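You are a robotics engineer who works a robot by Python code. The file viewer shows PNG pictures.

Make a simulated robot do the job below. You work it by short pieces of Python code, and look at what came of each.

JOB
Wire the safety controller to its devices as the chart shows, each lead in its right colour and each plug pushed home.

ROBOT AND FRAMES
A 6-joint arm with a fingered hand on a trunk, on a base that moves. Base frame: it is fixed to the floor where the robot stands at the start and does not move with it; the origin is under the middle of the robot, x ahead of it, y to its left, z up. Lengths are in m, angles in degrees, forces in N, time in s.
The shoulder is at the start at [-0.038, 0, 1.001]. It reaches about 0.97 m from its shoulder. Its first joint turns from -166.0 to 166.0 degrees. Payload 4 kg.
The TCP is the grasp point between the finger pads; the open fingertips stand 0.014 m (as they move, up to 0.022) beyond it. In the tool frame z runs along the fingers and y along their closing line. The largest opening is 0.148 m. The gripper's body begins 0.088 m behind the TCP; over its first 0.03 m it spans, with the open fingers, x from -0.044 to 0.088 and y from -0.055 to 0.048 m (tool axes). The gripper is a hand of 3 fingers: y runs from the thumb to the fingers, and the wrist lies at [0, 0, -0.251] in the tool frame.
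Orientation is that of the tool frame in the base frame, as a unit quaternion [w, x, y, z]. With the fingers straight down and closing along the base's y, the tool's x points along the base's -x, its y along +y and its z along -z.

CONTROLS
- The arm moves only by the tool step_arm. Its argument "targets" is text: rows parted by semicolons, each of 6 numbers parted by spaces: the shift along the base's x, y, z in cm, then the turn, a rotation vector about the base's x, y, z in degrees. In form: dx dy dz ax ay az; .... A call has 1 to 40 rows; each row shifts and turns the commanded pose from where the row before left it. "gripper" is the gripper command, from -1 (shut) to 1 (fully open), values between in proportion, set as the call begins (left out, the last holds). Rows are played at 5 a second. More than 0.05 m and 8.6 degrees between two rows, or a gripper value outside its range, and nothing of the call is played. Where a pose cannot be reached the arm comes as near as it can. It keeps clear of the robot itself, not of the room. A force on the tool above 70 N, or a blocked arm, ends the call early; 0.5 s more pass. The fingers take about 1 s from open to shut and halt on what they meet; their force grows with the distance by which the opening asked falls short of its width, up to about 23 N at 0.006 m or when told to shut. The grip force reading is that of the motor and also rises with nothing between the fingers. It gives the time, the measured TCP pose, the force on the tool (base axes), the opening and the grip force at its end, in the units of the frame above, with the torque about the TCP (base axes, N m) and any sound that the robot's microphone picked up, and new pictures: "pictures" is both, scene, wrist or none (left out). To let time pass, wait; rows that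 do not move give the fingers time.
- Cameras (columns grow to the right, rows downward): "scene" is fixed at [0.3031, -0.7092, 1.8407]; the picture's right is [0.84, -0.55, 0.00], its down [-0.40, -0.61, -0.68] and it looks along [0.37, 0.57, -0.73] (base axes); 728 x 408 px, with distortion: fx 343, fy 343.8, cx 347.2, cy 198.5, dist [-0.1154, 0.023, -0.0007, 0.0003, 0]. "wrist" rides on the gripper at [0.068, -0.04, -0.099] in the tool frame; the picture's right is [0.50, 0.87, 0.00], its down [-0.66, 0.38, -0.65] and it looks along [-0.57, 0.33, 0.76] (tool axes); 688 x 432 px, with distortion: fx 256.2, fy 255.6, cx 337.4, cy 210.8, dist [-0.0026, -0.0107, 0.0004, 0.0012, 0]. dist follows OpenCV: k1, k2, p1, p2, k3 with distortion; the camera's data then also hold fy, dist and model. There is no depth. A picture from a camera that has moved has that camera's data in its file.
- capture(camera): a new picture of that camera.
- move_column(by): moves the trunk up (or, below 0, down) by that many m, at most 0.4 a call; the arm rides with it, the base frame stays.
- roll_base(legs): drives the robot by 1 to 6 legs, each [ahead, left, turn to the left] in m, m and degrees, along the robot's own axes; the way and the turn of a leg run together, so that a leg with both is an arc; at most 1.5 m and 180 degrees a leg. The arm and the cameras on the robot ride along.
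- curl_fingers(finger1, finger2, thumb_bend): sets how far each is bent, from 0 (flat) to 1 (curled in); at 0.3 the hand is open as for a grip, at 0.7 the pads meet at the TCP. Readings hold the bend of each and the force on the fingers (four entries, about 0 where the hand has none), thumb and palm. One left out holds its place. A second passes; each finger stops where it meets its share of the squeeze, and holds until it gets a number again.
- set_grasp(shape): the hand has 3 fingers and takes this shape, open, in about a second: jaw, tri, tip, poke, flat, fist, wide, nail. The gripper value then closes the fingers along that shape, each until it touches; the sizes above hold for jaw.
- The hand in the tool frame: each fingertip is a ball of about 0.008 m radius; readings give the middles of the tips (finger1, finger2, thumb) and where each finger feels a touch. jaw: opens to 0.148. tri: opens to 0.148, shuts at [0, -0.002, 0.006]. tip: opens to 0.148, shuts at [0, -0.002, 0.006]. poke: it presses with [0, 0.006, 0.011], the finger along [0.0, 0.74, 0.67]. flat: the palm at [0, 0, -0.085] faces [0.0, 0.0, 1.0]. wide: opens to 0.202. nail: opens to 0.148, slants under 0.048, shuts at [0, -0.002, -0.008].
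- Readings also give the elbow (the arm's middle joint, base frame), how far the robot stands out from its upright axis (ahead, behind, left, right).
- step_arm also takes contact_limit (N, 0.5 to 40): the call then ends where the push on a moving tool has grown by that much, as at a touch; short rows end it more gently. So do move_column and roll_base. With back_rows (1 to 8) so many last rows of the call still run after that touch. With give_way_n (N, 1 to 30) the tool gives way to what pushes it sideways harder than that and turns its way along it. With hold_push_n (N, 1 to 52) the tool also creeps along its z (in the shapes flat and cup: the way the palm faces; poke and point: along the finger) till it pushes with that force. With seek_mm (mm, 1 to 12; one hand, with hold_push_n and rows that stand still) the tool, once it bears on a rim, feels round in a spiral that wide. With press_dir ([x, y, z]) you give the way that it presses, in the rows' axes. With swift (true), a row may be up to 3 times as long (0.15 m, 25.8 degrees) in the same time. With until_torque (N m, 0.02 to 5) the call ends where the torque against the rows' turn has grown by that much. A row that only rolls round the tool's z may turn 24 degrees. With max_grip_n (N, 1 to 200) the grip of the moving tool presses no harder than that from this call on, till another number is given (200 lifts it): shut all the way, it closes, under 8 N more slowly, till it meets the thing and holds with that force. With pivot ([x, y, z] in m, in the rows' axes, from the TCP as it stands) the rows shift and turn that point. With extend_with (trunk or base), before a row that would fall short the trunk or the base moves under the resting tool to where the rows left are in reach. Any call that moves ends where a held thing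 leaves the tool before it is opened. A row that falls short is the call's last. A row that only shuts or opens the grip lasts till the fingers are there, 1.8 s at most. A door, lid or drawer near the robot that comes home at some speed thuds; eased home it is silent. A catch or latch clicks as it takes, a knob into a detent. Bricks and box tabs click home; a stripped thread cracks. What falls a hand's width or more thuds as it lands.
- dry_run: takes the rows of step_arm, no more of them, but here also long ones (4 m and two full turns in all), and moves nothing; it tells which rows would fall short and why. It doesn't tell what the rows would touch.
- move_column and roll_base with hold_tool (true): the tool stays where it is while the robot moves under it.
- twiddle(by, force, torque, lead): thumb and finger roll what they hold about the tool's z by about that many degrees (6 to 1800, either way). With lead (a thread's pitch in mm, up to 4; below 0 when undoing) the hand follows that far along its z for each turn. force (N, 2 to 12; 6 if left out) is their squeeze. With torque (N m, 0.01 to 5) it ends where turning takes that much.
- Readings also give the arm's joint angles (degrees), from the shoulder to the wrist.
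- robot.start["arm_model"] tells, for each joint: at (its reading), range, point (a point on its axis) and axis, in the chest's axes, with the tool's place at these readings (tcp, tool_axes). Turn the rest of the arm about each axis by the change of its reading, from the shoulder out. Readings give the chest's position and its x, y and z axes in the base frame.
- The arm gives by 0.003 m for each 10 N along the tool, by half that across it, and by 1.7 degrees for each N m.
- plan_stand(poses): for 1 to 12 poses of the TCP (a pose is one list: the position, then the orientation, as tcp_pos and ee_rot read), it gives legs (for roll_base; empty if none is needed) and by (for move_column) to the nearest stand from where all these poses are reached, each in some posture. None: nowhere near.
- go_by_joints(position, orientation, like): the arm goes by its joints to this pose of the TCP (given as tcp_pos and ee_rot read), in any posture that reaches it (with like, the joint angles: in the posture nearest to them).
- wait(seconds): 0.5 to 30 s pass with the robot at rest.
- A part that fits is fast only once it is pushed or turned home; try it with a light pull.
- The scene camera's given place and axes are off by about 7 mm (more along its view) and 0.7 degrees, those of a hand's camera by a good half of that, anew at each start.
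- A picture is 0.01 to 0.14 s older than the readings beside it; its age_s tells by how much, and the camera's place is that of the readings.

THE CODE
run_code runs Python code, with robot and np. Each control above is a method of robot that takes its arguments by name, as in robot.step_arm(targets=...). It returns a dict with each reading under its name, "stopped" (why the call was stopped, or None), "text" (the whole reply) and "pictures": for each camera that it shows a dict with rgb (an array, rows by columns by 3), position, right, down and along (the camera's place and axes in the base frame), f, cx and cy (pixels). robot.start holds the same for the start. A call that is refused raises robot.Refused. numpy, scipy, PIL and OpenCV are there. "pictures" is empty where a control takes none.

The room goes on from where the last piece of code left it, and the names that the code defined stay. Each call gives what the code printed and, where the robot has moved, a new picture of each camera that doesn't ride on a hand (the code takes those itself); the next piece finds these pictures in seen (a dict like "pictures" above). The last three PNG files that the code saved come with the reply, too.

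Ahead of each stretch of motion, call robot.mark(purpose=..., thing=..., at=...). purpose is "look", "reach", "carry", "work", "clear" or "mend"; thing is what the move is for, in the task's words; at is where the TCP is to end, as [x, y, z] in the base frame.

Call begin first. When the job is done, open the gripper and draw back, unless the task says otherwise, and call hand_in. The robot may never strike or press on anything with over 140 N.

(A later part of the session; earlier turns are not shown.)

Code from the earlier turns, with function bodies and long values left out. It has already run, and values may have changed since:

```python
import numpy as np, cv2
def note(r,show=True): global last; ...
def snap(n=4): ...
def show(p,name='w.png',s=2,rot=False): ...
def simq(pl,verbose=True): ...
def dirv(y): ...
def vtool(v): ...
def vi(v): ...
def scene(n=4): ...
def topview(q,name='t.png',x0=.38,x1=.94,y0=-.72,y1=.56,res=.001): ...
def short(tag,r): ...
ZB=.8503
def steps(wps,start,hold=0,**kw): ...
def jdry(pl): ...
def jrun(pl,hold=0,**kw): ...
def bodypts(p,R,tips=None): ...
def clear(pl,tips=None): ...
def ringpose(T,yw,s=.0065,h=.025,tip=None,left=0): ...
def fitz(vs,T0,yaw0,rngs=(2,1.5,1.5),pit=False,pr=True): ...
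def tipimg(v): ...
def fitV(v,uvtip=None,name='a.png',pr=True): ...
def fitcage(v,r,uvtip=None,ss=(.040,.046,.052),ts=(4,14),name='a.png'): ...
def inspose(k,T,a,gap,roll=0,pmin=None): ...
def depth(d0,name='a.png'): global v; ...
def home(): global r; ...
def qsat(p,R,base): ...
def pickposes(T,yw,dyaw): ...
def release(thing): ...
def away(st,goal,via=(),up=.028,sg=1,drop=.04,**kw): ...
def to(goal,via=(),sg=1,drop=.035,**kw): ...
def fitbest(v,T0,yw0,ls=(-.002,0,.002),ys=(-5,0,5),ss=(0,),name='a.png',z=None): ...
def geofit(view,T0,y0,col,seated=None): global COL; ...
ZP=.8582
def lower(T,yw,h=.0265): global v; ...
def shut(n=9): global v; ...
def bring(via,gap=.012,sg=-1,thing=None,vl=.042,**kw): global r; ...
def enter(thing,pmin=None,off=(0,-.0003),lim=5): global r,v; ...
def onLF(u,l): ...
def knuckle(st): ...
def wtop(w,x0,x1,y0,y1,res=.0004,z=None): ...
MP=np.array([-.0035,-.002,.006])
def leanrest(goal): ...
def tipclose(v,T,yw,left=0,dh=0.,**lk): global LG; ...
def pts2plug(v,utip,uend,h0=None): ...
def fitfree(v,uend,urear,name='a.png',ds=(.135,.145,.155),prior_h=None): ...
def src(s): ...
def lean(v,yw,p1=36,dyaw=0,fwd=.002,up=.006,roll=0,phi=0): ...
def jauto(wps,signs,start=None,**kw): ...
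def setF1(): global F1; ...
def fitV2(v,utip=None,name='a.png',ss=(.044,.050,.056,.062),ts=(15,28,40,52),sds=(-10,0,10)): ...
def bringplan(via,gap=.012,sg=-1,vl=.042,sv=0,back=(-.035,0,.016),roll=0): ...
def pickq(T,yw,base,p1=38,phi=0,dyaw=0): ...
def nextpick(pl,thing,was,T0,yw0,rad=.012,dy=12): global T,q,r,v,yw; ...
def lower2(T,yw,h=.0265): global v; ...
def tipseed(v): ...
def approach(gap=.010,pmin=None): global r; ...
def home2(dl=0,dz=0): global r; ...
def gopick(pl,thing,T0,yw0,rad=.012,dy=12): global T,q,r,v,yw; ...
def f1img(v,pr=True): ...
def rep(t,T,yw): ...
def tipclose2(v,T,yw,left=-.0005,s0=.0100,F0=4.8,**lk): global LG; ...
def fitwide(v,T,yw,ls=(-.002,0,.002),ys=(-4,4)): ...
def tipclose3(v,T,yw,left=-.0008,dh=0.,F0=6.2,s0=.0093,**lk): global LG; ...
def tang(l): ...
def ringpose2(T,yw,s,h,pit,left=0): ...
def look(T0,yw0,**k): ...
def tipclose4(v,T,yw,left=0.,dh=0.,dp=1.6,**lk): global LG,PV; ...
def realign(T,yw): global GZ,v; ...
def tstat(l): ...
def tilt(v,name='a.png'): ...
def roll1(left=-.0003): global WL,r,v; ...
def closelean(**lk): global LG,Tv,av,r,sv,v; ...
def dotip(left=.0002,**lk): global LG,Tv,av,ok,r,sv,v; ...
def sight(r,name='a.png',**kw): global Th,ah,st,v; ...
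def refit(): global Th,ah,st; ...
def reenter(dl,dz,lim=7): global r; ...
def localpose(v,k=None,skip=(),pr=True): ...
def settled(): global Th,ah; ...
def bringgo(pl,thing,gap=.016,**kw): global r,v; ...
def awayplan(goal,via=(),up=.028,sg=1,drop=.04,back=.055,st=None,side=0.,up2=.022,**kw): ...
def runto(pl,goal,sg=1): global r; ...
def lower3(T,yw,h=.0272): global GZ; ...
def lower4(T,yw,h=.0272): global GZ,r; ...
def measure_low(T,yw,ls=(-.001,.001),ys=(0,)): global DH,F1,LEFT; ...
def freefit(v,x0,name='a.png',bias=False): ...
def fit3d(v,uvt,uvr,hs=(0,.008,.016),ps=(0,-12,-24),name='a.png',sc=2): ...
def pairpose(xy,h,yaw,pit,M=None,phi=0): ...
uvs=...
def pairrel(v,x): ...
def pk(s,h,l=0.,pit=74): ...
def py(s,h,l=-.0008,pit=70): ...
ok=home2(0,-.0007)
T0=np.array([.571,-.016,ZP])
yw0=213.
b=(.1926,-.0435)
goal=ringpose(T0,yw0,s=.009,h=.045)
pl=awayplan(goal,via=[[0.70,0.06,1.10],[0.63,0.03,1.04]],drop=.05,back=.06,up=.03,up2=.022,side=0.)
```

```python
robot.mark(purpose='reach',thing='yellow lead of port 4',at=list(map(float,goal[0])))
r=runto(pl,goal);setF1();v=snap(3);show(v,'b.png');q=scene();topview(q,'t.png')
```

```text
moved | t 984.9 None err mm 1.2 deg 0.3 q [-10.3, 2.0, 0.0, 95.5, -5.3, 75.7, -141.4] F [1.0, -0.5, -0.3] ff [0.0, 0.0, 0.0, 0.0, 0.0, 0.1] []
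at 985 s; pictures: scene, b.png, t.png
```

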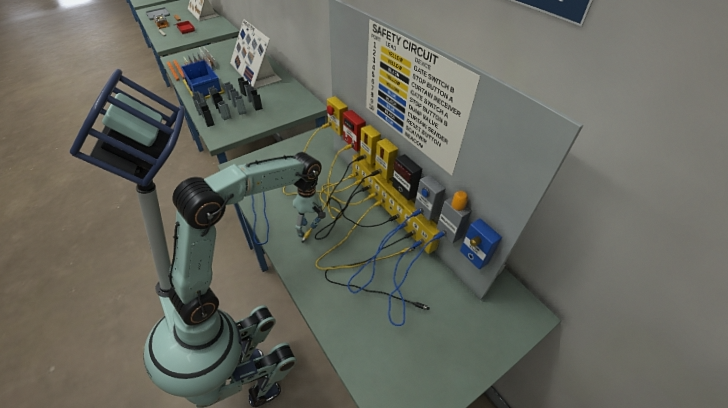

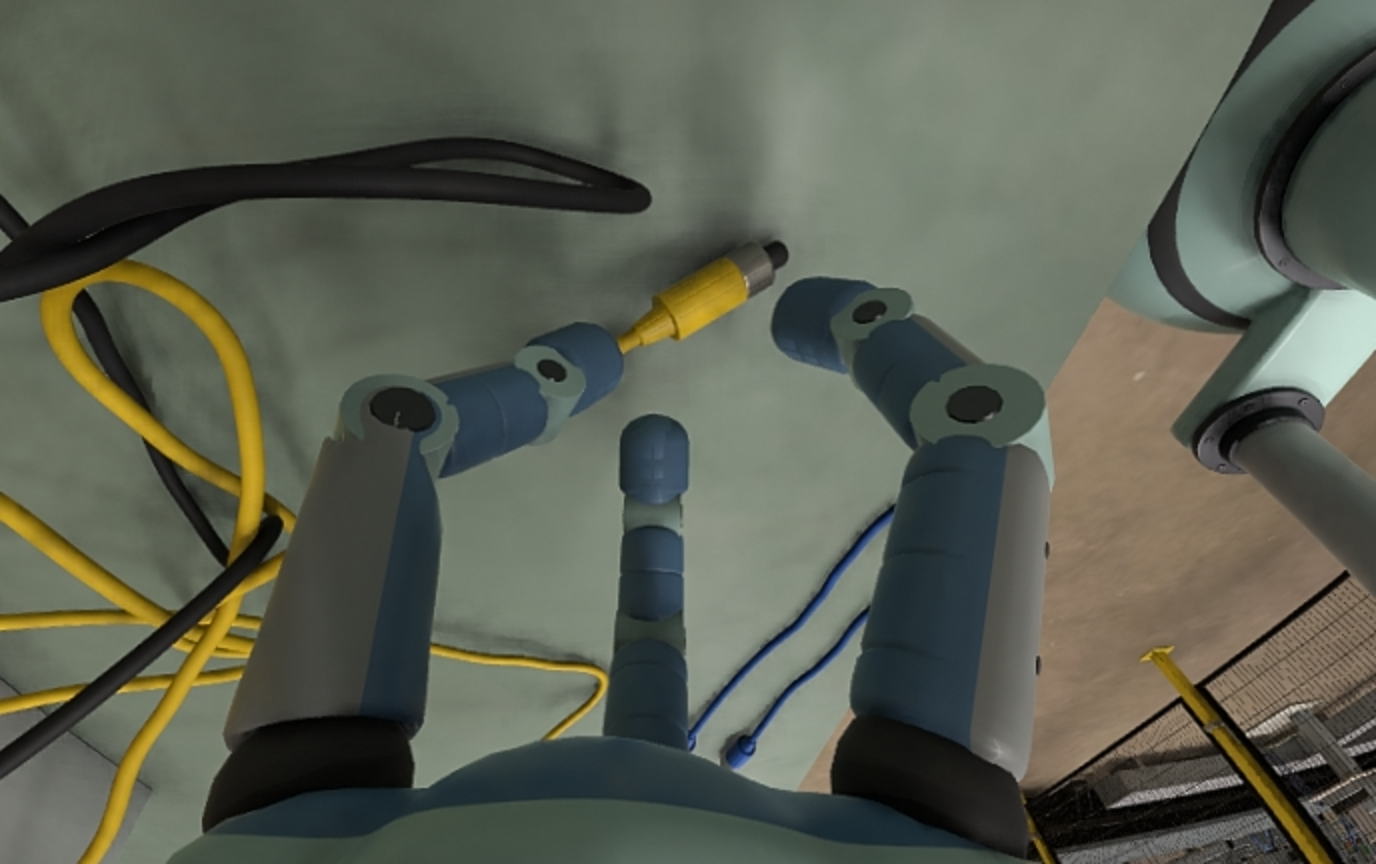

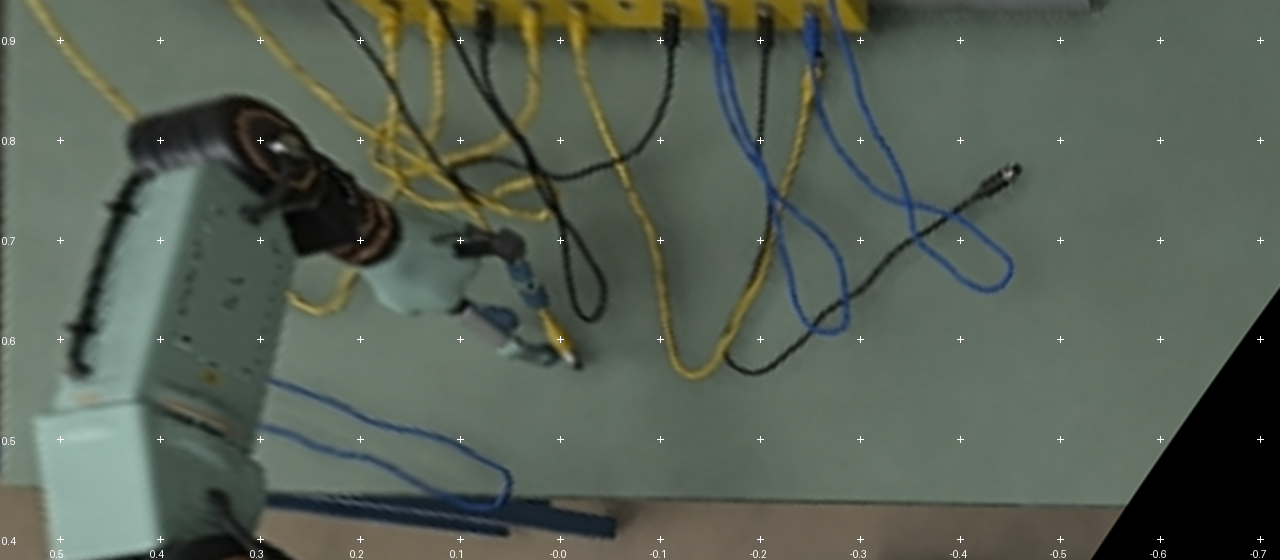

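```python
COL='yellow';xy=fit3d(v,(783,250),(638,333),hs=(-.004,0),ps=(-8,-16,-24));pairrel(v,xy)
```

```text
sc 80.3 [ 0.5748 -0.0137  0.8545] h 4.2 yaw -157.9 pitch -23.1
sc 80.3 [ 0.5748 -0.0137  0.8545] h 4.2 yaw -157.9 pitch -23.1
sc 80.3 [ 0.5748 -0.0137  0.8545] h 4.2 yaw -157.9 pitch -23.2
sc 80.3 [ 0.5748 -0.0137  0.8545] h 4.2 yaw -157.9 pitch -23.1
f1 s 21.9 left -1.6 up 37.1  h 47.0
f2 s 62.0 left -25.6 up 11.9  h 39.5
th s 67.9 left 2.8 up 9.8  h 39.9
at 985 s; pictures: a.png
```

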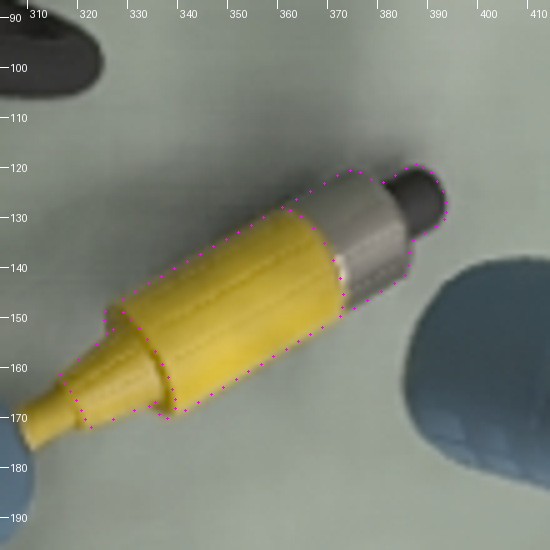

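```python
Ty=xy[:3].copy();yw=np.degrees(xy[3])%360;T=np.r_[Ty[:2],ZP];p,R=vtool(v);Mw=p+R@MP
Pp=Ty[:2]-dirv(yw)[:2]*.047
W=[pairpose(Mw[:2]+(Pp-Mw[:2])*f,h,213+(yw-213)*g_,pit,M=MP,phi=ph) for f,g_,h,pit,ph in((.25,.2,.042,80,0),(.75,.55,.040,75,0),(1,.85,.034,69.5,0),(1,1,.025,64,0),(1,1,.017,60,0),(1,1,.0135,58,0))]
pl=(W,(p,R));clear(pl,v['tips']);simq(pl)
if jdry(pl):
    robot.mark(purpose='reach',thing='yellow lead of port 4',at=list(map(float,W[-1][0])))
    r=steps(W,(p,R),hold=1);short('down',r)
    v=snap(3);show(v,'b.png');xy=fit3d(v,*uvs(xy),hs=(-.004,0),ps=(-16,-24));pairrel(v,xy)
```

```text
max x [0.703, 0.724, 0.747, 0.769, 0.784, 0.791] 
lowest mm [30, 28, 22, 12, 4, 0]
n 6 q end [ -11.   20.   78.   -8.  100. -130.] min [ -11.    4.   78.   -8.   79. -139.] max [ -10.   20.   93.   -6.  100. -130.] maxstep [0. 4. 4. 1. 5. 4.] err 0.000
dry: every row is in reach
down | t 986.6 stop False F [0.0, 0.7, 0.2] ff [0.0, 0.0, 0.1, 0.1, 0.0, 0.1] []
sc 76.7 [ 0.5748 -0.0147  0.8529] h 2.6 yaw -158.9 pitch -24.2
sc 76.7 [ 0.5748 -0.0147  0.8529] h 2.6 yaw -158.9 pitch -24.2
sc 76.5 [ 0.5748 -0.0147  0.8529] h 2.6 yaw -158.9 pitch -24.2
sc 59.3 [ 0.5749 -0.0148  0.8531] h 2.8 yaw -157.4 pitch -22.5
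f1 s 20.4 left -1.6 up 29.8  h 38.2
f2 s 47.9 left -16.6 up -13.0  h 10.3
th s 49.1 left 12.4 up -13.3  h 10.6
at 987 s; pictures: scene, b.png, a.png
```

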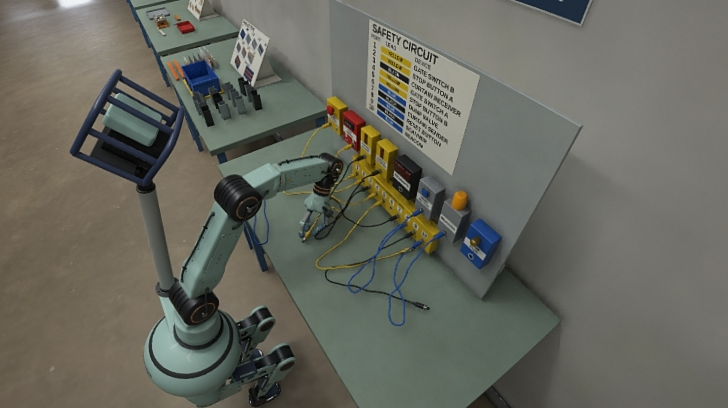

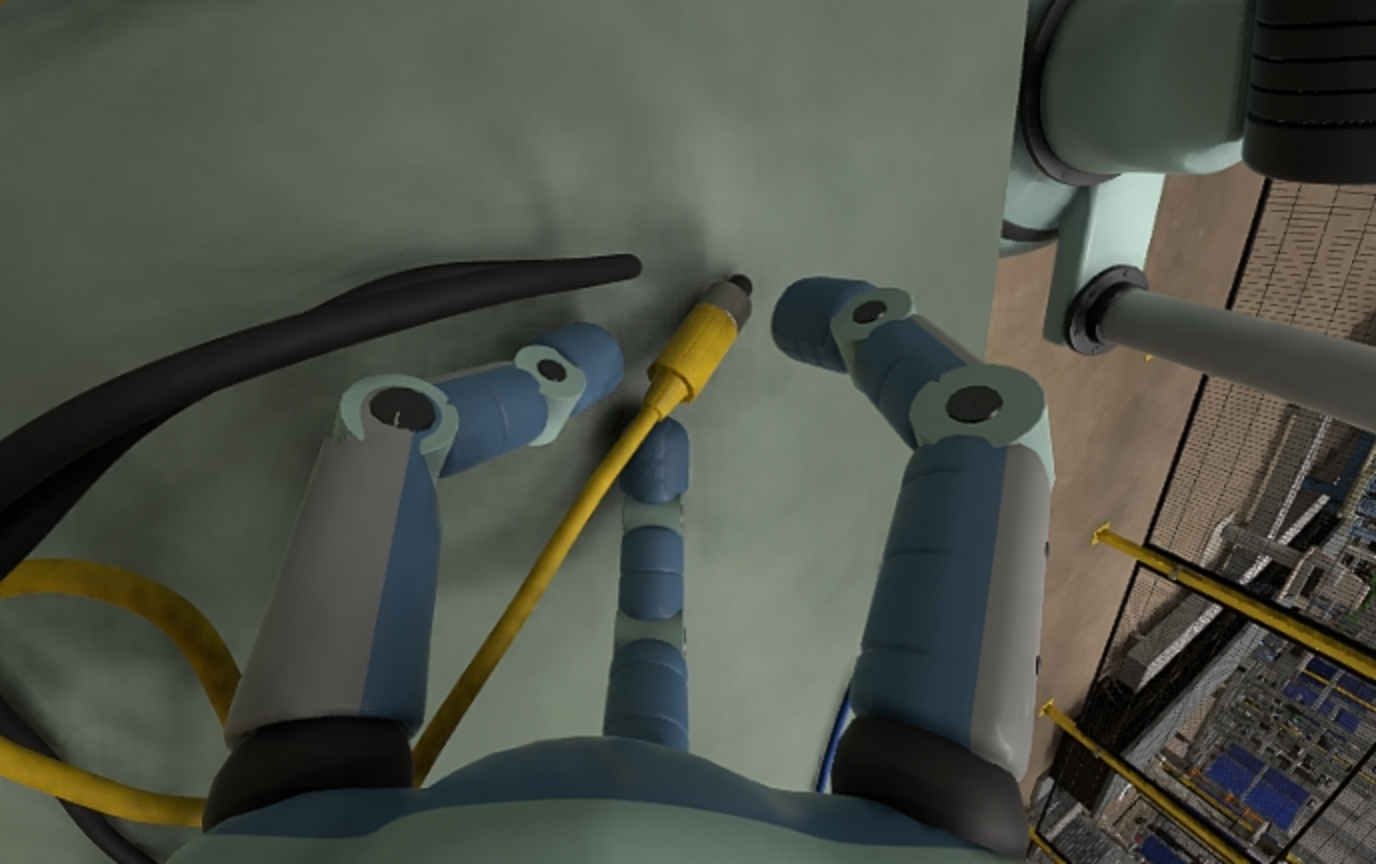

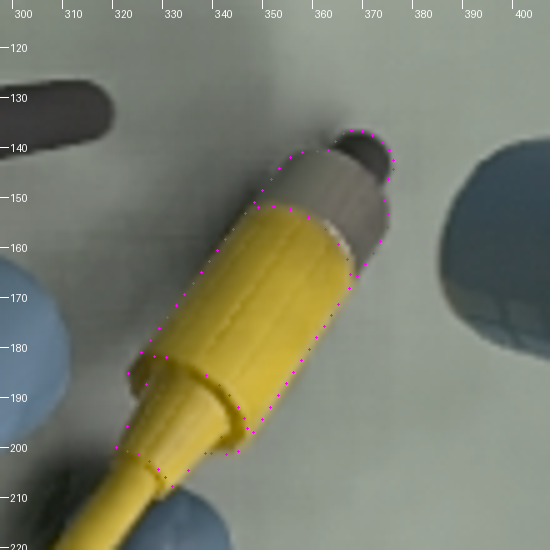

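```python
r=note(robot.curl_fingers(finger2=.715,thumb_bend=.715),False);print(r['finger forces'])
p,R=vtool(v);Mw=p+R@MP
W=[pairpose(Mw[:2]+dirv(yw)[:2]*.006*f+dirv(yw+90)[:2]*.0015*min(1,3*f),Mw[2]-ZB+.020*f,yw,58-8*f,M=MP,phi=4*f) for f in(.15,.45,.8,1)]
pl=(W,(p,R));simq(pl);clear(pl)
if max(r['finger forces'][1],r['finger forces'][4])<2.5 and jdry(pl):
    r=steps(W,(p,R),hold=1);short('lift',r)
v=snap(3);show(v,'b.png');Tv,av,sv=fitV2(v,ss=(.046,.053),ts=(28,40),sds=(-4,4))
```

```text
[0.1, 0.1, 0.1, 0.0, 0.1, 0.0]
n 4 q end [ -13.   23.   72.  -12.  110. -128.] min [ -13.   20.   72.  -12.  101. -130.] max [ -11.   23.   77.   -9.  110. -128.] maxstep [1. 1. 2. 1. 3. 1.] err 0.000
max x [0.793, 0.798, 0.803, 0.807] 
lowest mm [1, 7, 13, 17]
dry: every row is in reach
lift | t 988.7 stop False F [0.2, 0.9, -0.7] ff [0.1, 0.0, 0.1, 0.0, 0.1, 0.0] []
in V: s 46.9 left 0.0 above 10.6 tilt 28.7 side 0.4 low 22.7 world pitch -21 sc [72, 72, 72, 72, 61]
at 989 s; pictures: scene, b.png, a.png
```

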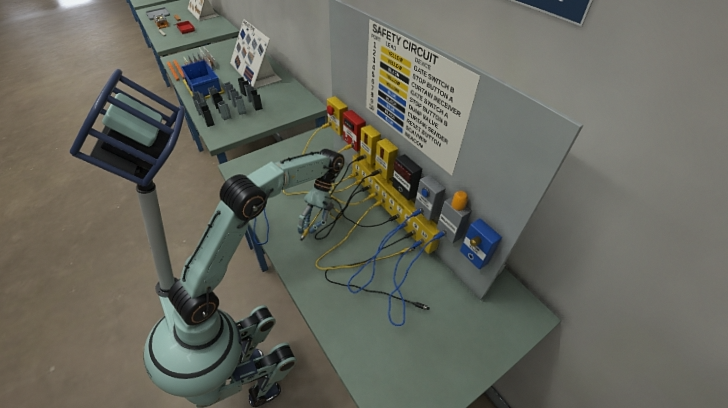

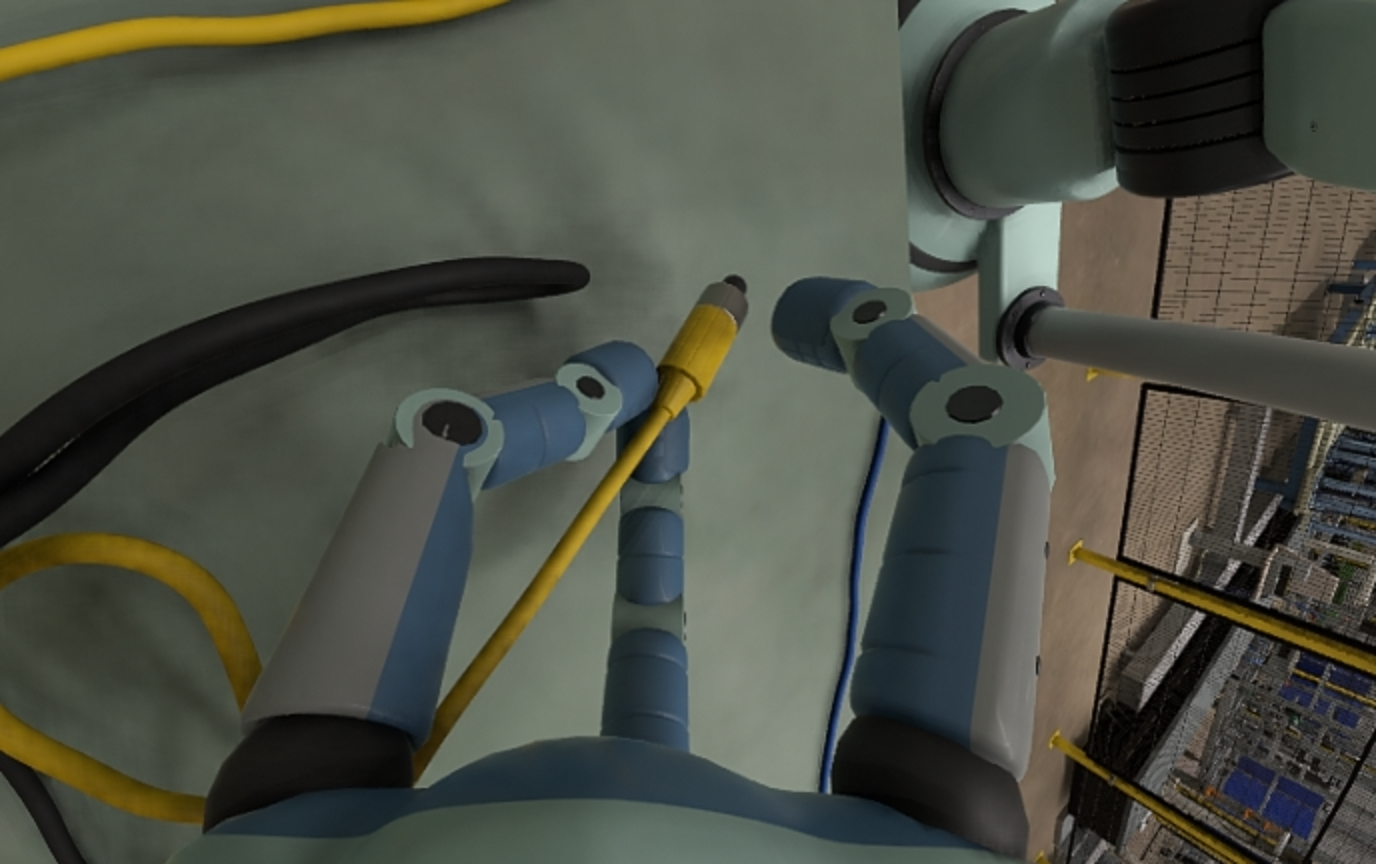

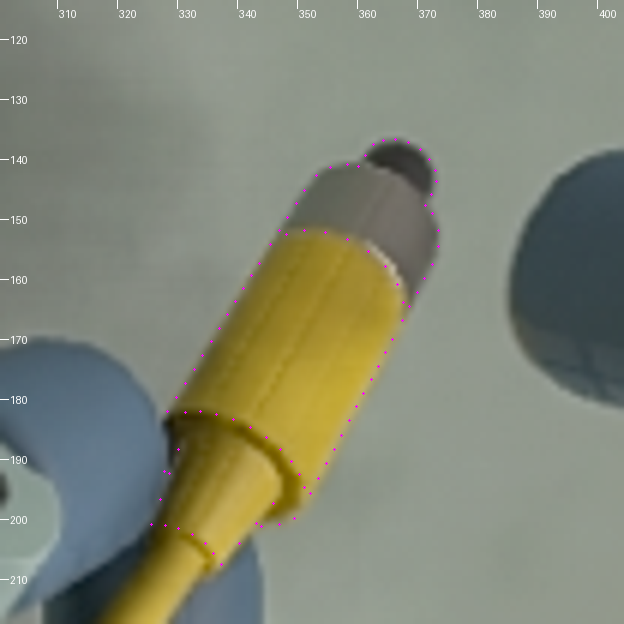

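```python
r=shut(12);Th,ah=fitcage(v,r)
k='gateA';p,R=vtool(v)
pl=bringplan([list(p+[0.0,.008,.05]),[0.645,0.085,1.01],[0.715,0.175,1.06]],gap=.016,vl=.045,back=(-.035,0,.018))
print([np.round(x[0],3).tolist() for x in pl[0]])
```

```text
991.3 [10.2, 0.0, 0.0, 0.0, 0.0, 0.0] [[0.017, 0.0101, 0.0044], [-0.0053, 0.0041, 0.006], [-0.0004, -0.0044, 0.0052]] [-0.4, -0.6, -0.6] 14.1
cage: tip [0.0211 0.0088 0.045 ] tilt 20.8 side 3.7 s 41.8 off l -1.0 h 0.1 sc [(49, 42), (48, 42), (48, 41), (35, 53), (32, 55)]
rows 33 q end [-36.   9.  91.  88. -41. -22.] J4 [-11, -8, -5, -2, 1, 5, 8, 11, 15, 18, 22, 25, 29, 33, 37, 40, 44, 48, 52, 56, 60, 62, 63, 63, 63, 65, 69, 72, 76, 80, 83, 87, 88] J5 [108, 104, 100, 96, 91, 87, 82, 78, 73, 69, 64, 59, 54, 49, 44, 39, 34, 29, 24, 18, 13, 8, 2, -3, -8, -13, -18, -23, -28, -32, -37, -42, -41] J6 range -127.0 -20.0 pitch [53, 59, 64, 70, 74, 78, 79, 78, 74, 70, 65, 60, 55, 51, 47, 43, 39, 35, 32, 29, 27, 25, 23, 22, 21, 20, 19, 19, 19, 19, 20, 20, 20]
max x [0.798, 0.783, 0.765, 0.747, 0.728, 0.71, 0.693, 0.676, 0.673, 0.676, 0.678, 0.68, 0.681, 0.684, 0.687, 0.692, 0.697, 0.701, 0.706, 0.71, 0.717, 0.725, 0.733, 0.744, 0.755, 0.767, 0.779, 0.793, 0.805, 0.817, 0.829, 0.843, 0.859] 
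lowest mm [28, 39, 49, 60, 70, 79, 87, 94, 102, 110, 118, 126, 134, 141, 147, 149, 149, 150, 152, 154, 157, 161, 164, 165, 165, 165, 165, 166, 166, 164, 162, 160, 159]
[[0.613, 0.001, 0.896], [0.613, 0.003, 0.906], [0.613, 0.005, 0.917], [0.613, 0.006, 0.927], [0.613, 0.009, 0.937], [0.615, 0.015, 0.946], [0.619, 0.023, 0.954], [0.622, 0.031, 0.961], [0.626, 0.04, 0.969], [0.63, 0.049, 0.977], [0.633, 0.057, 0.985], [0.637, 0.066, 0.993], [0.641, 0.075, 1.001], [0.645, 0.084, 1.008], [0.652, 0.094, 1.015], [0.659, 0.103, 1.02], [0.667, 0.113, 1.025], [0.674, 0.123, 1.031], [0.682, 0.133, 1.036], [0.69, 0.142, 1.042], [0.697, 0.152, 1.047], [0.705, 0.162, 1.053], [0.714, 0.171, 1.057], [0.724, 0.178, 1.059], [0.736, 0.183, 1.058], [0.749, 0.187, 1.056], [0.761, 0.191, 1.055], [0.773, 0.196, 1.054], [0.785, 0.199, 1.051], [0.796, 0.199, 1.046], [0.807, 0.199, 1.04], [0.821, 0.199, 1.036], [0.837, 0.199, 1.035]]
at 991 s; pictures: scene, b.png, a.png
```

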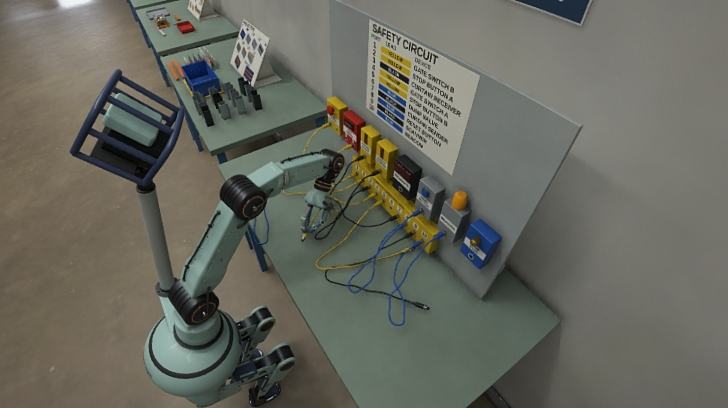

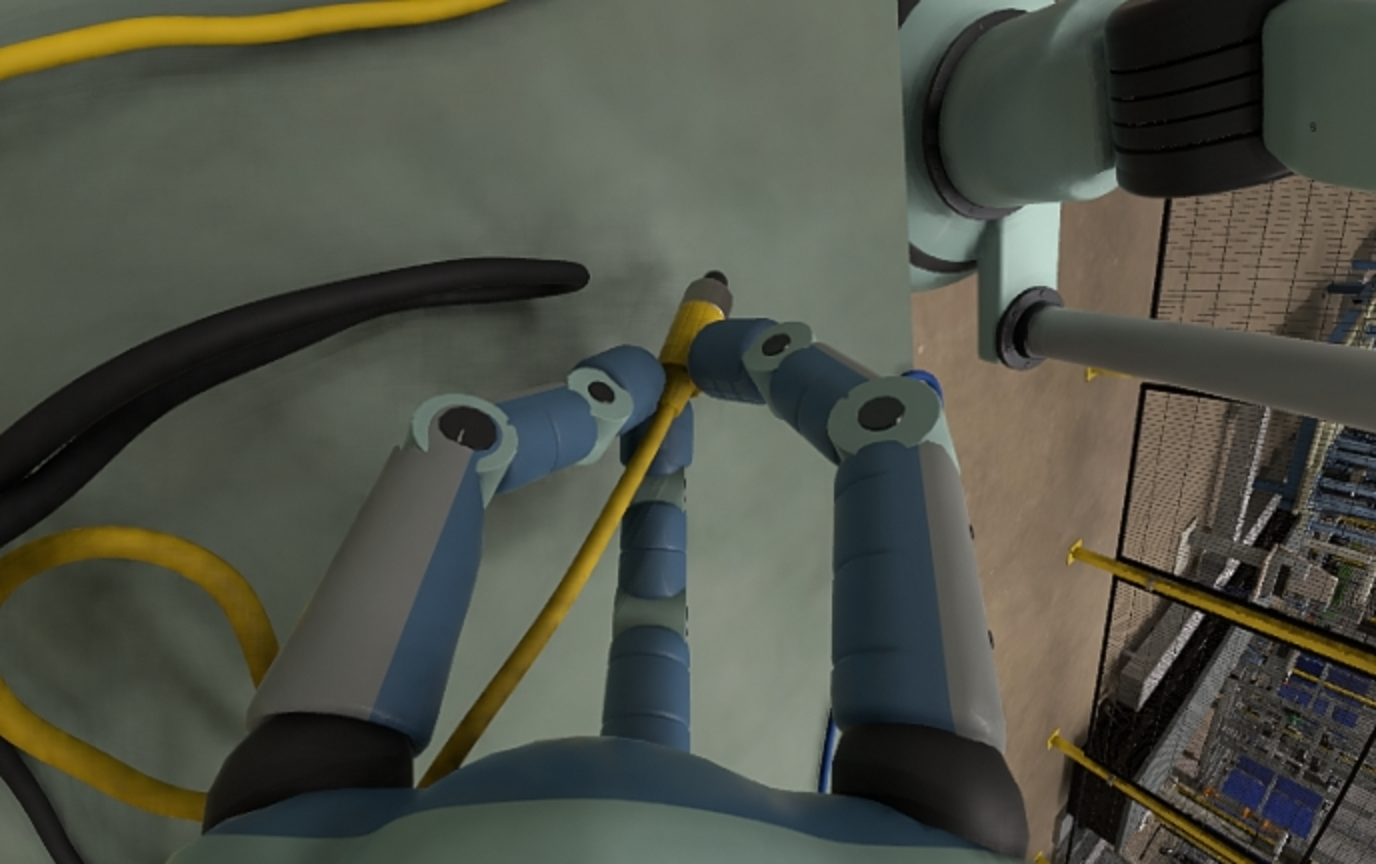

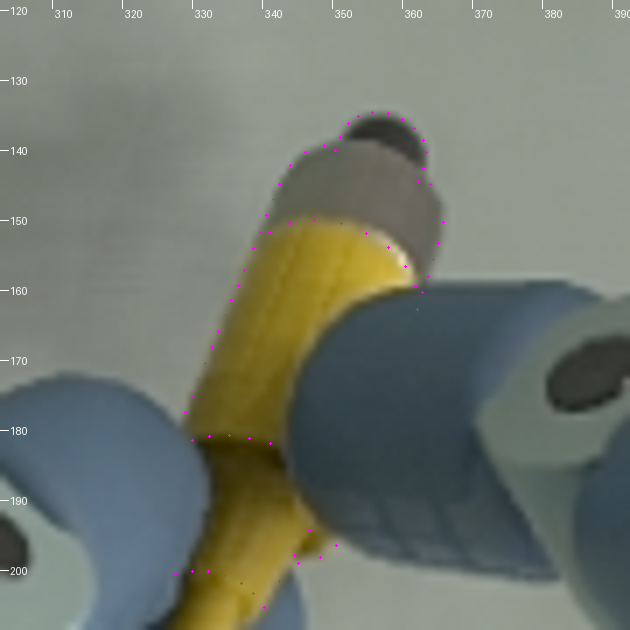

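```python
e=bringgo(pl,'yellow lead to gate switch A');q=scene();topview(q,'t.png')
```

```text
moved | t 998.5 None err mm 1.3 deg 0.2 q [-35.9, 9.6, 0.0, 91.3, 87.7, -40.5, -21.4] F [0.1, 0.8, -0.1] ff [10.3, 0.0, 0.1, 0.0, 0.1, 0.0] []
tip tool [0.0207 0.0049 0.0451] uv [351.6 137.1] tilt 16.9 side 7.3 s 0.0412 pinch-axis l -1.5 h -1.0 sc 43.6 59 bias [-0.1]
holes ['gateA'] shift [-0.5 -1.1  0.1] [ 0.   -0.   -0.01] maxres 1.1
ring shift mm [ 0.11  0.1  -0.23] pts [48, 44] score 312
nose rel. hole: in -14.9 left 2.3 up -2.7 mm; axis left 3.6 up -3.8 deg
at 999 s; pictures: scene, b.png, a.png, t.png
```

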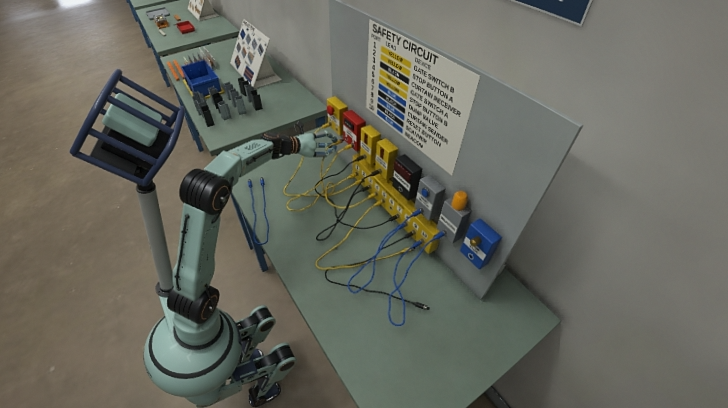

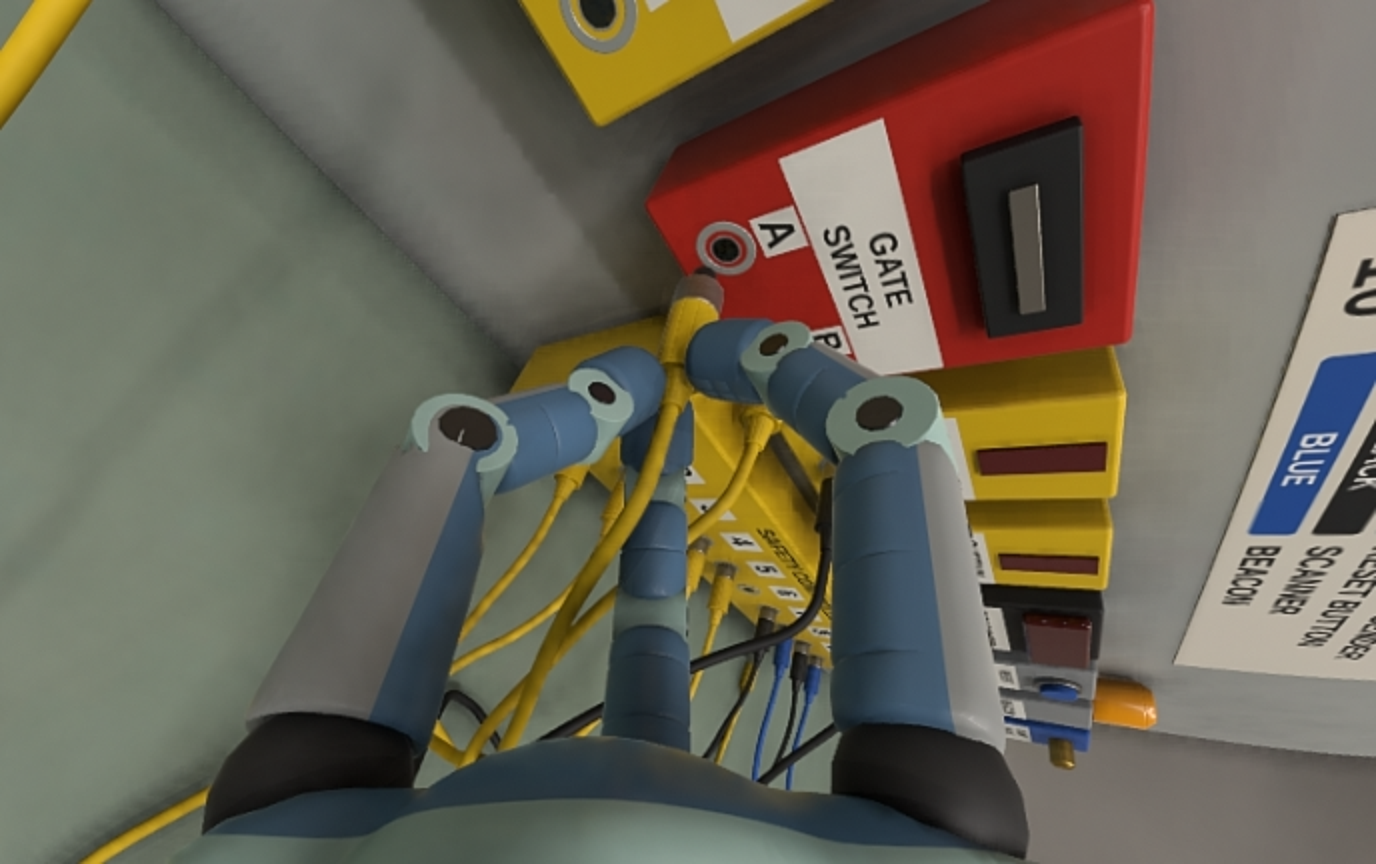

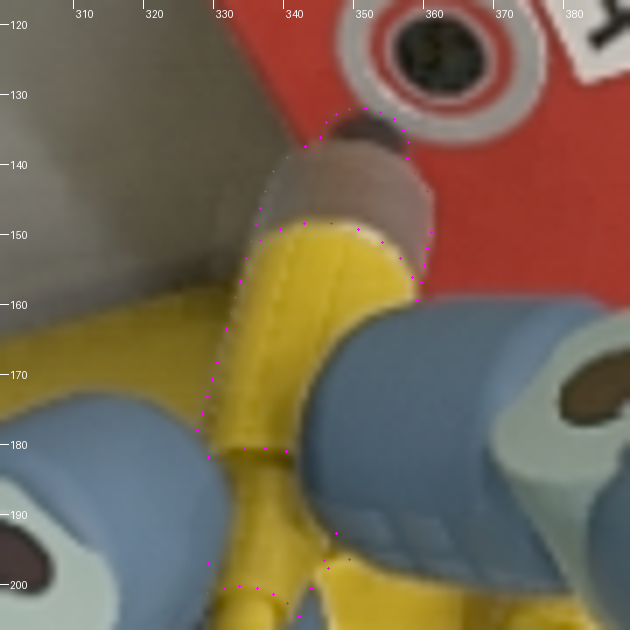

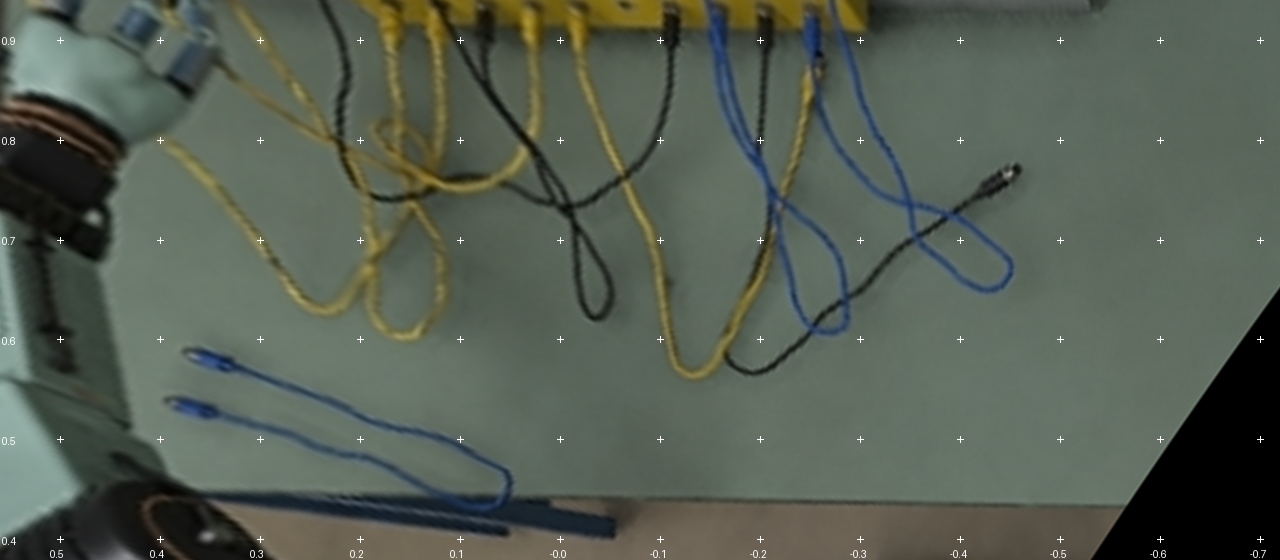

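```python
robot.mark(purpose='work',thing='yellow lead into gate switch A',at=list(map(float,inspose(k,Th,ah,-.008)[0])))
e=approach(.008,None)
```

```text
approach | t 1000.1 stop False F [1.0, -0.2, -0.9] ff [10.4, 0.1, 0.0, 0.1, 0.0, 0.0] []
[[0.0168, 0.0089, 0.0053], [-0.0053, 0.0041, 0.006], [-0.0007, -0.0036, 0.0052]]
tip tool [0.0208 0.0048 0.0455] uv [351.5 136.7] tilt 17.3 side 7.6 s 0.0417 pinch-axis l -1.3 h -0.6 sc 48.3 62 bias [-0.03]
holes ['gateA'] shift [0.3 0.3 0.3] [-0. -0.  0.] maxres 0.3
ring shift mm [ 0.64  0.55 -0.18] pts [35, 37] score 249
nose rel. hole: in -8.2 left 0.6 up 0.4 mm; axis left 0.5 up 0.4 deg
at 1000 s; pictures: scene, b.png, a.png
```

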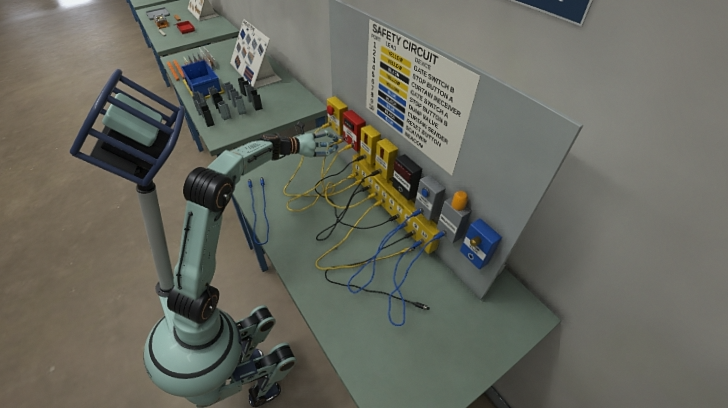

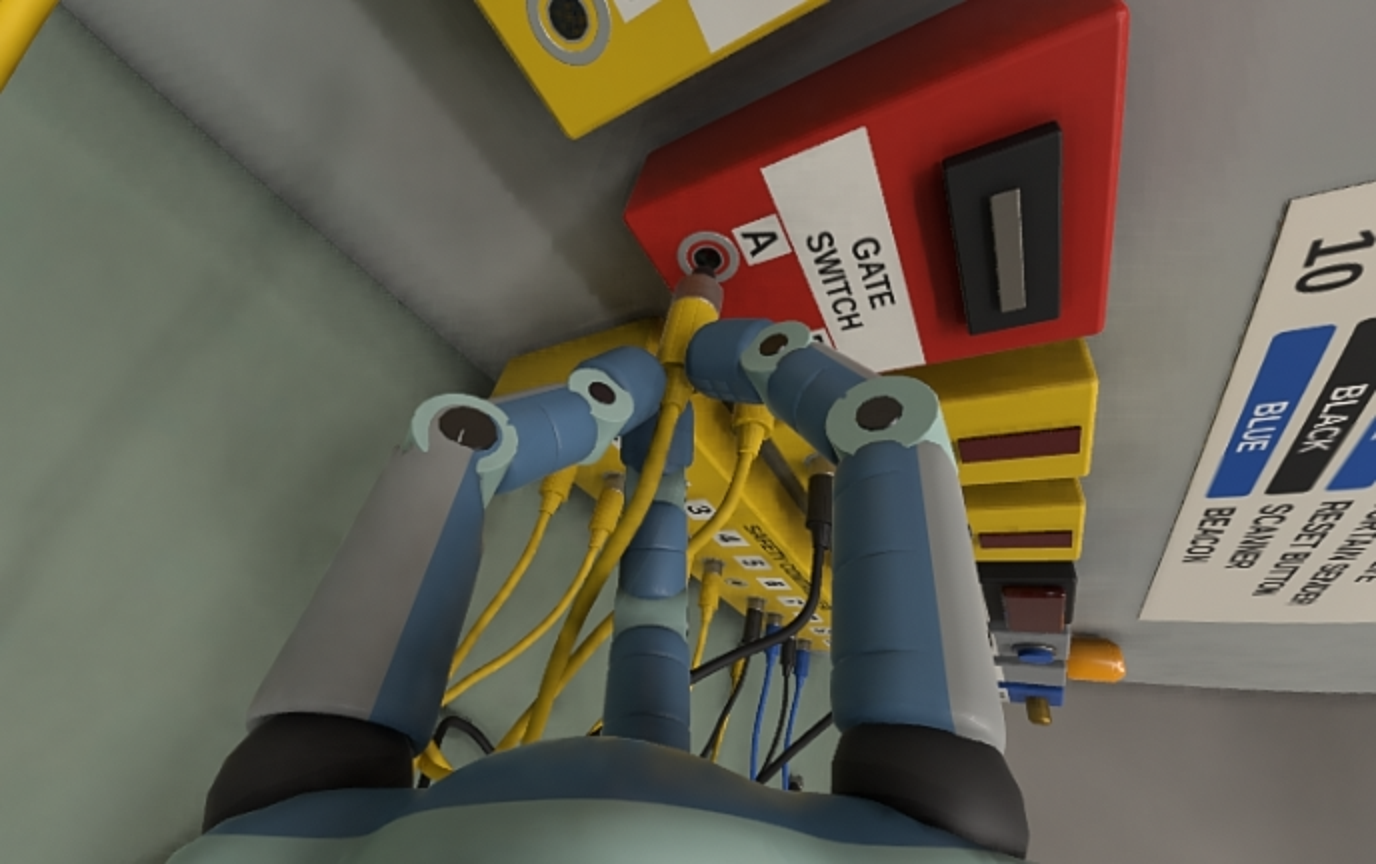

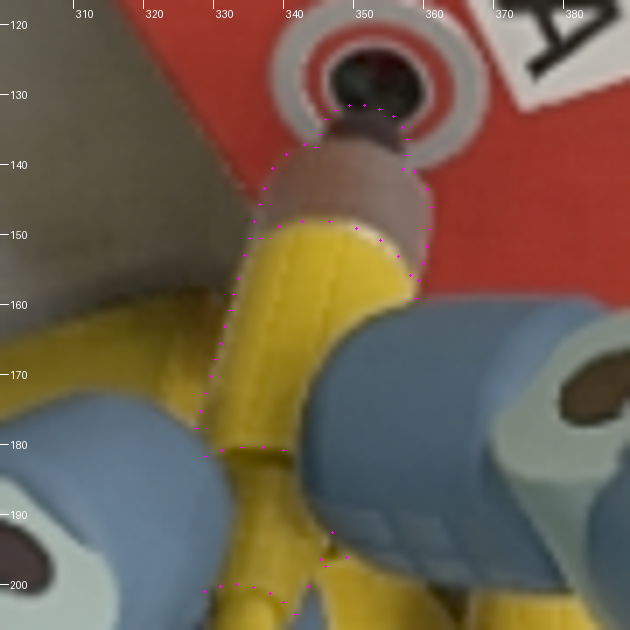

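```python
x_=enter('yellow lead into gate switch A',None,off=(0,0),lim=6)
```

```text
push 1 | t 1001.7 stop True F [-1.6, 0.7, 1.6] ff [12.3, 0.1, 0.1, 0.0, 0.0, 0.1] []
no holes
nose rel. hole: in -1.6 left 1.1 up -0.3 mm; axis left -0.4 up 0.0 deg
in socket: depth 1.1 left 1.1 up -0.5 mm, axis left 3.2 up 2.7, sc 32.5 n 49
   f1 s 41.3 left 2.5 up 12.8  to face 40.8
   f2 s 49.2 left -3.9 up -7.4  to face 47.5
   th s 48.2 left 5.0 up -7.4  to face 46.9
at 1002 s; pictures: scene, a.png
```

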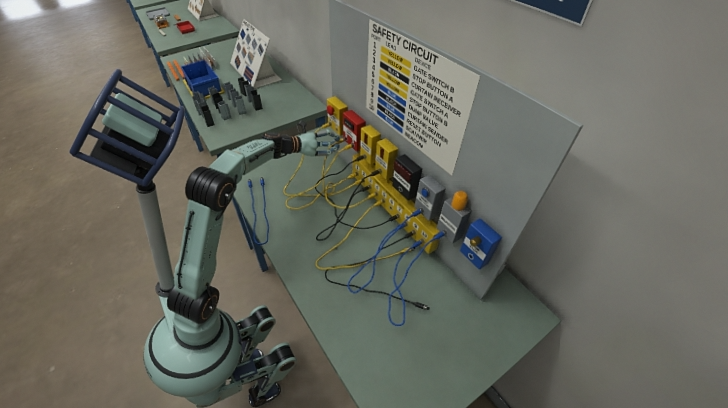

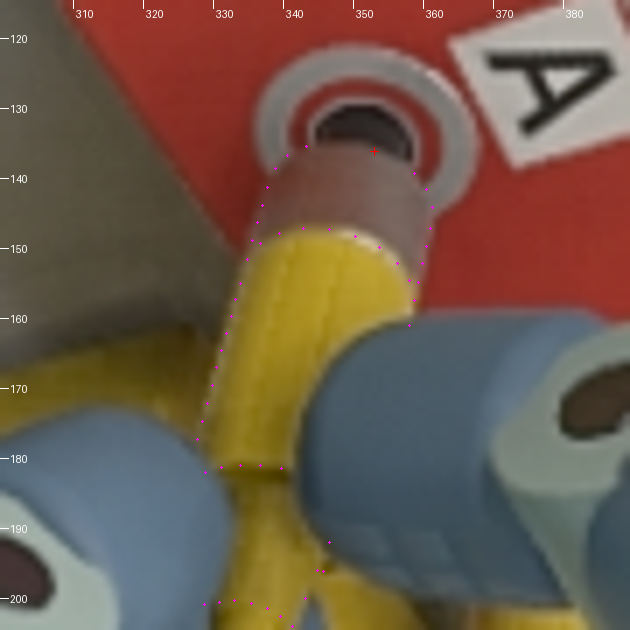

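```python
e=refit()
```

```text
tip tool [0.0224 0.004  0.0457] uv [351.8 133.9] tilt 19.5 side 10.3 s 0.0424 pinch-axis l -0.7 h 0.1 sc 39.0 48 bias [0.11]
no holes
nose rel. hole: in -1.0 left 2.5 up 0.6 mm; axis left 2.4 up 2.1 deg
ring shift mm [ 1.15 -0.48 -0.18] pts [9, 33] score 135
nose rel. hole: in -1.0 left 1.3 up 1.1 mm; axis left 2.4 up 2.1 deg
at 1002 s; pictures: a.png, b.png
```

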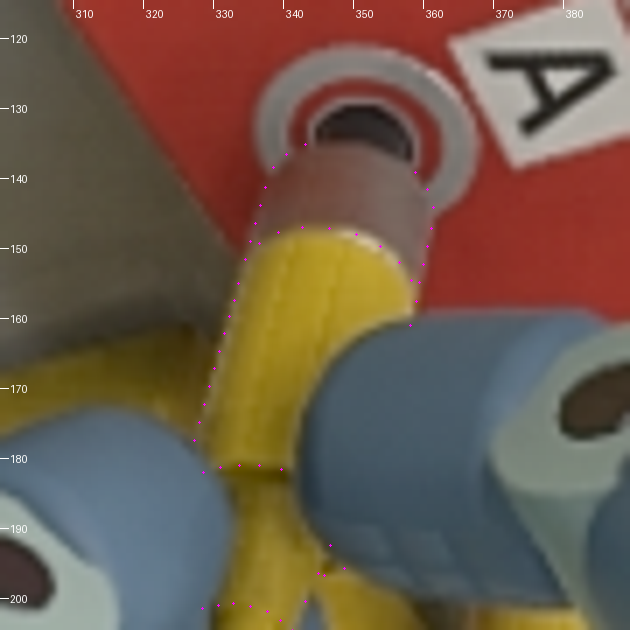

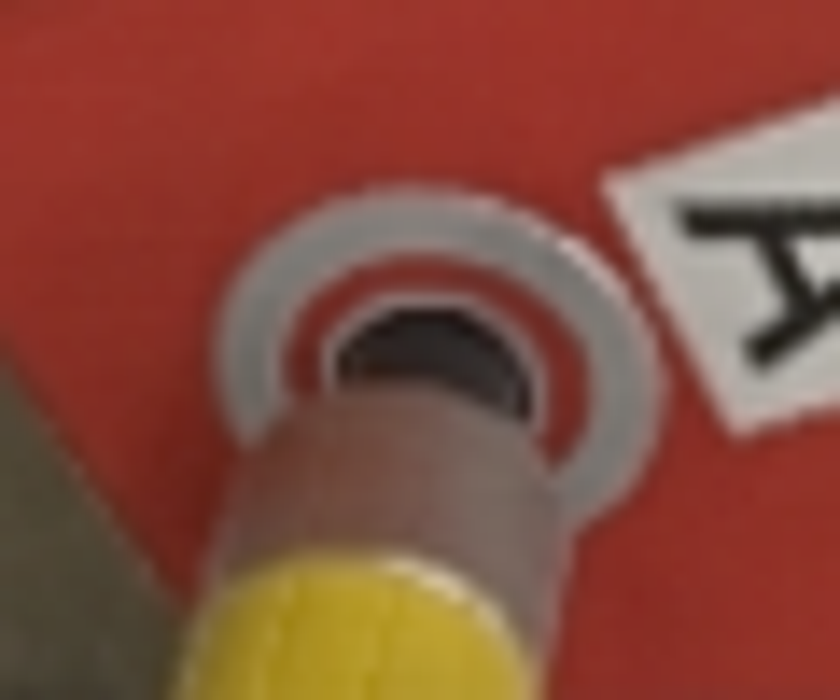

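```python
x_=reenter(-.0007,-.0006)
```

```text
push 1b | t 1003.9 stop True F [-1.5, 0.2, 1.0] ff [13.5, 0.0, 0.1, 0.1, 0.1, 0.0] []
holes ['stopB'] shift [ 0.1 -1.6  0.4] [ 0.   -0.   -0.01] maxres 1.6
nose rel. hole: in 2.7 left 1.1 up 0.0 mm; axis left 2.4 up 2.1 deg
in socket: depth 4.2 left 0.6 up -0.1 mm, axis left 4.1 up 3.9, sc 38.7 n 50
   f1 s 40.5 left 2.0 up 12.3  to face 37.2
   f2 s 49.2 left -5.0 up -6.5  to face 44.0
   th s 47.8 left 4.6 up -7.7  to face 43.3
at 1004 s; pictures: scene, a.png
```

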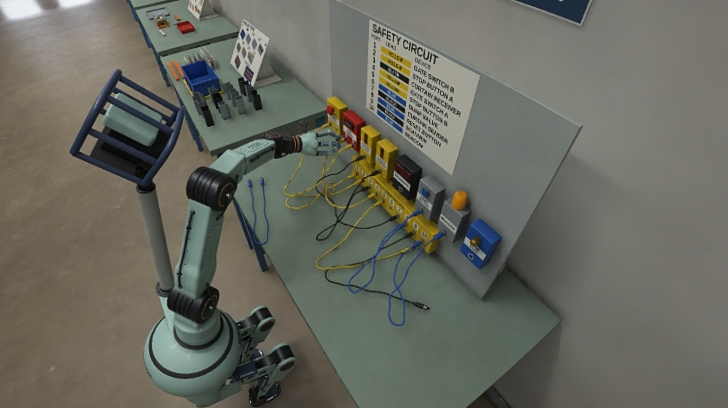

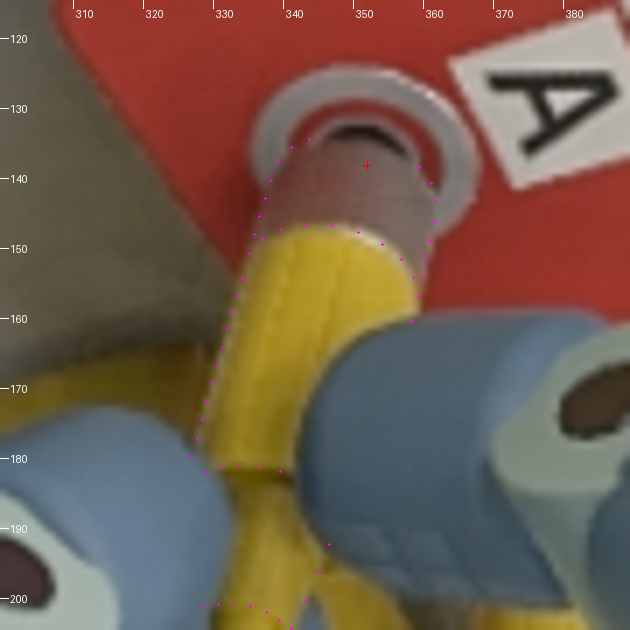

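```python
ok=home2(.0015,.0016)
if ok:
    r=release('yellow lead in gate switch A');q=scene();topview(q,'t.png');v=snap(3);show(v,'b.png')
```

```text
push 2 | t 1005.6 stop True F [-7.4, 1.1, 0.7] ff [13.4, 0.0, 0.0, 0.0, 0.0, 0.0] ['heard: snap']
pull -6.5 mm [4.2, 0.5, -0.1] [11.2, 0.0, 0.0, 0.0, 0.1, 0.1]
holes ['stopB'] shift [-0.5 -0.7 -0.8] [-0.01  0.    0.  ] maxres 0.8
nose rel. hole: in 6.3 left 2.0 up 2.1 mm; axis left 2.6 up 2.1 deg
in socket: depth 8.2 left 0.5 up 0.1 mm, axis left 2.6 up 1.2, sc 37.5 n 50
   f1 s 41.4 left 1.8 up 12.5  to face 33.5
   f2 s 48.9 left -5.5 up -6.7  to face 40.3
   th s 47.8 left 4.2 up -7.9  to face 39.6
HOLDS
opened [0.52, 0.65, 0.65] [0.4, -0.2, -0.5] [0.0, 0.1, 0.0, 0.0, 0.0, 0.0]
at 1008 s; pictures: scene, a.png, t.png, b.png
```

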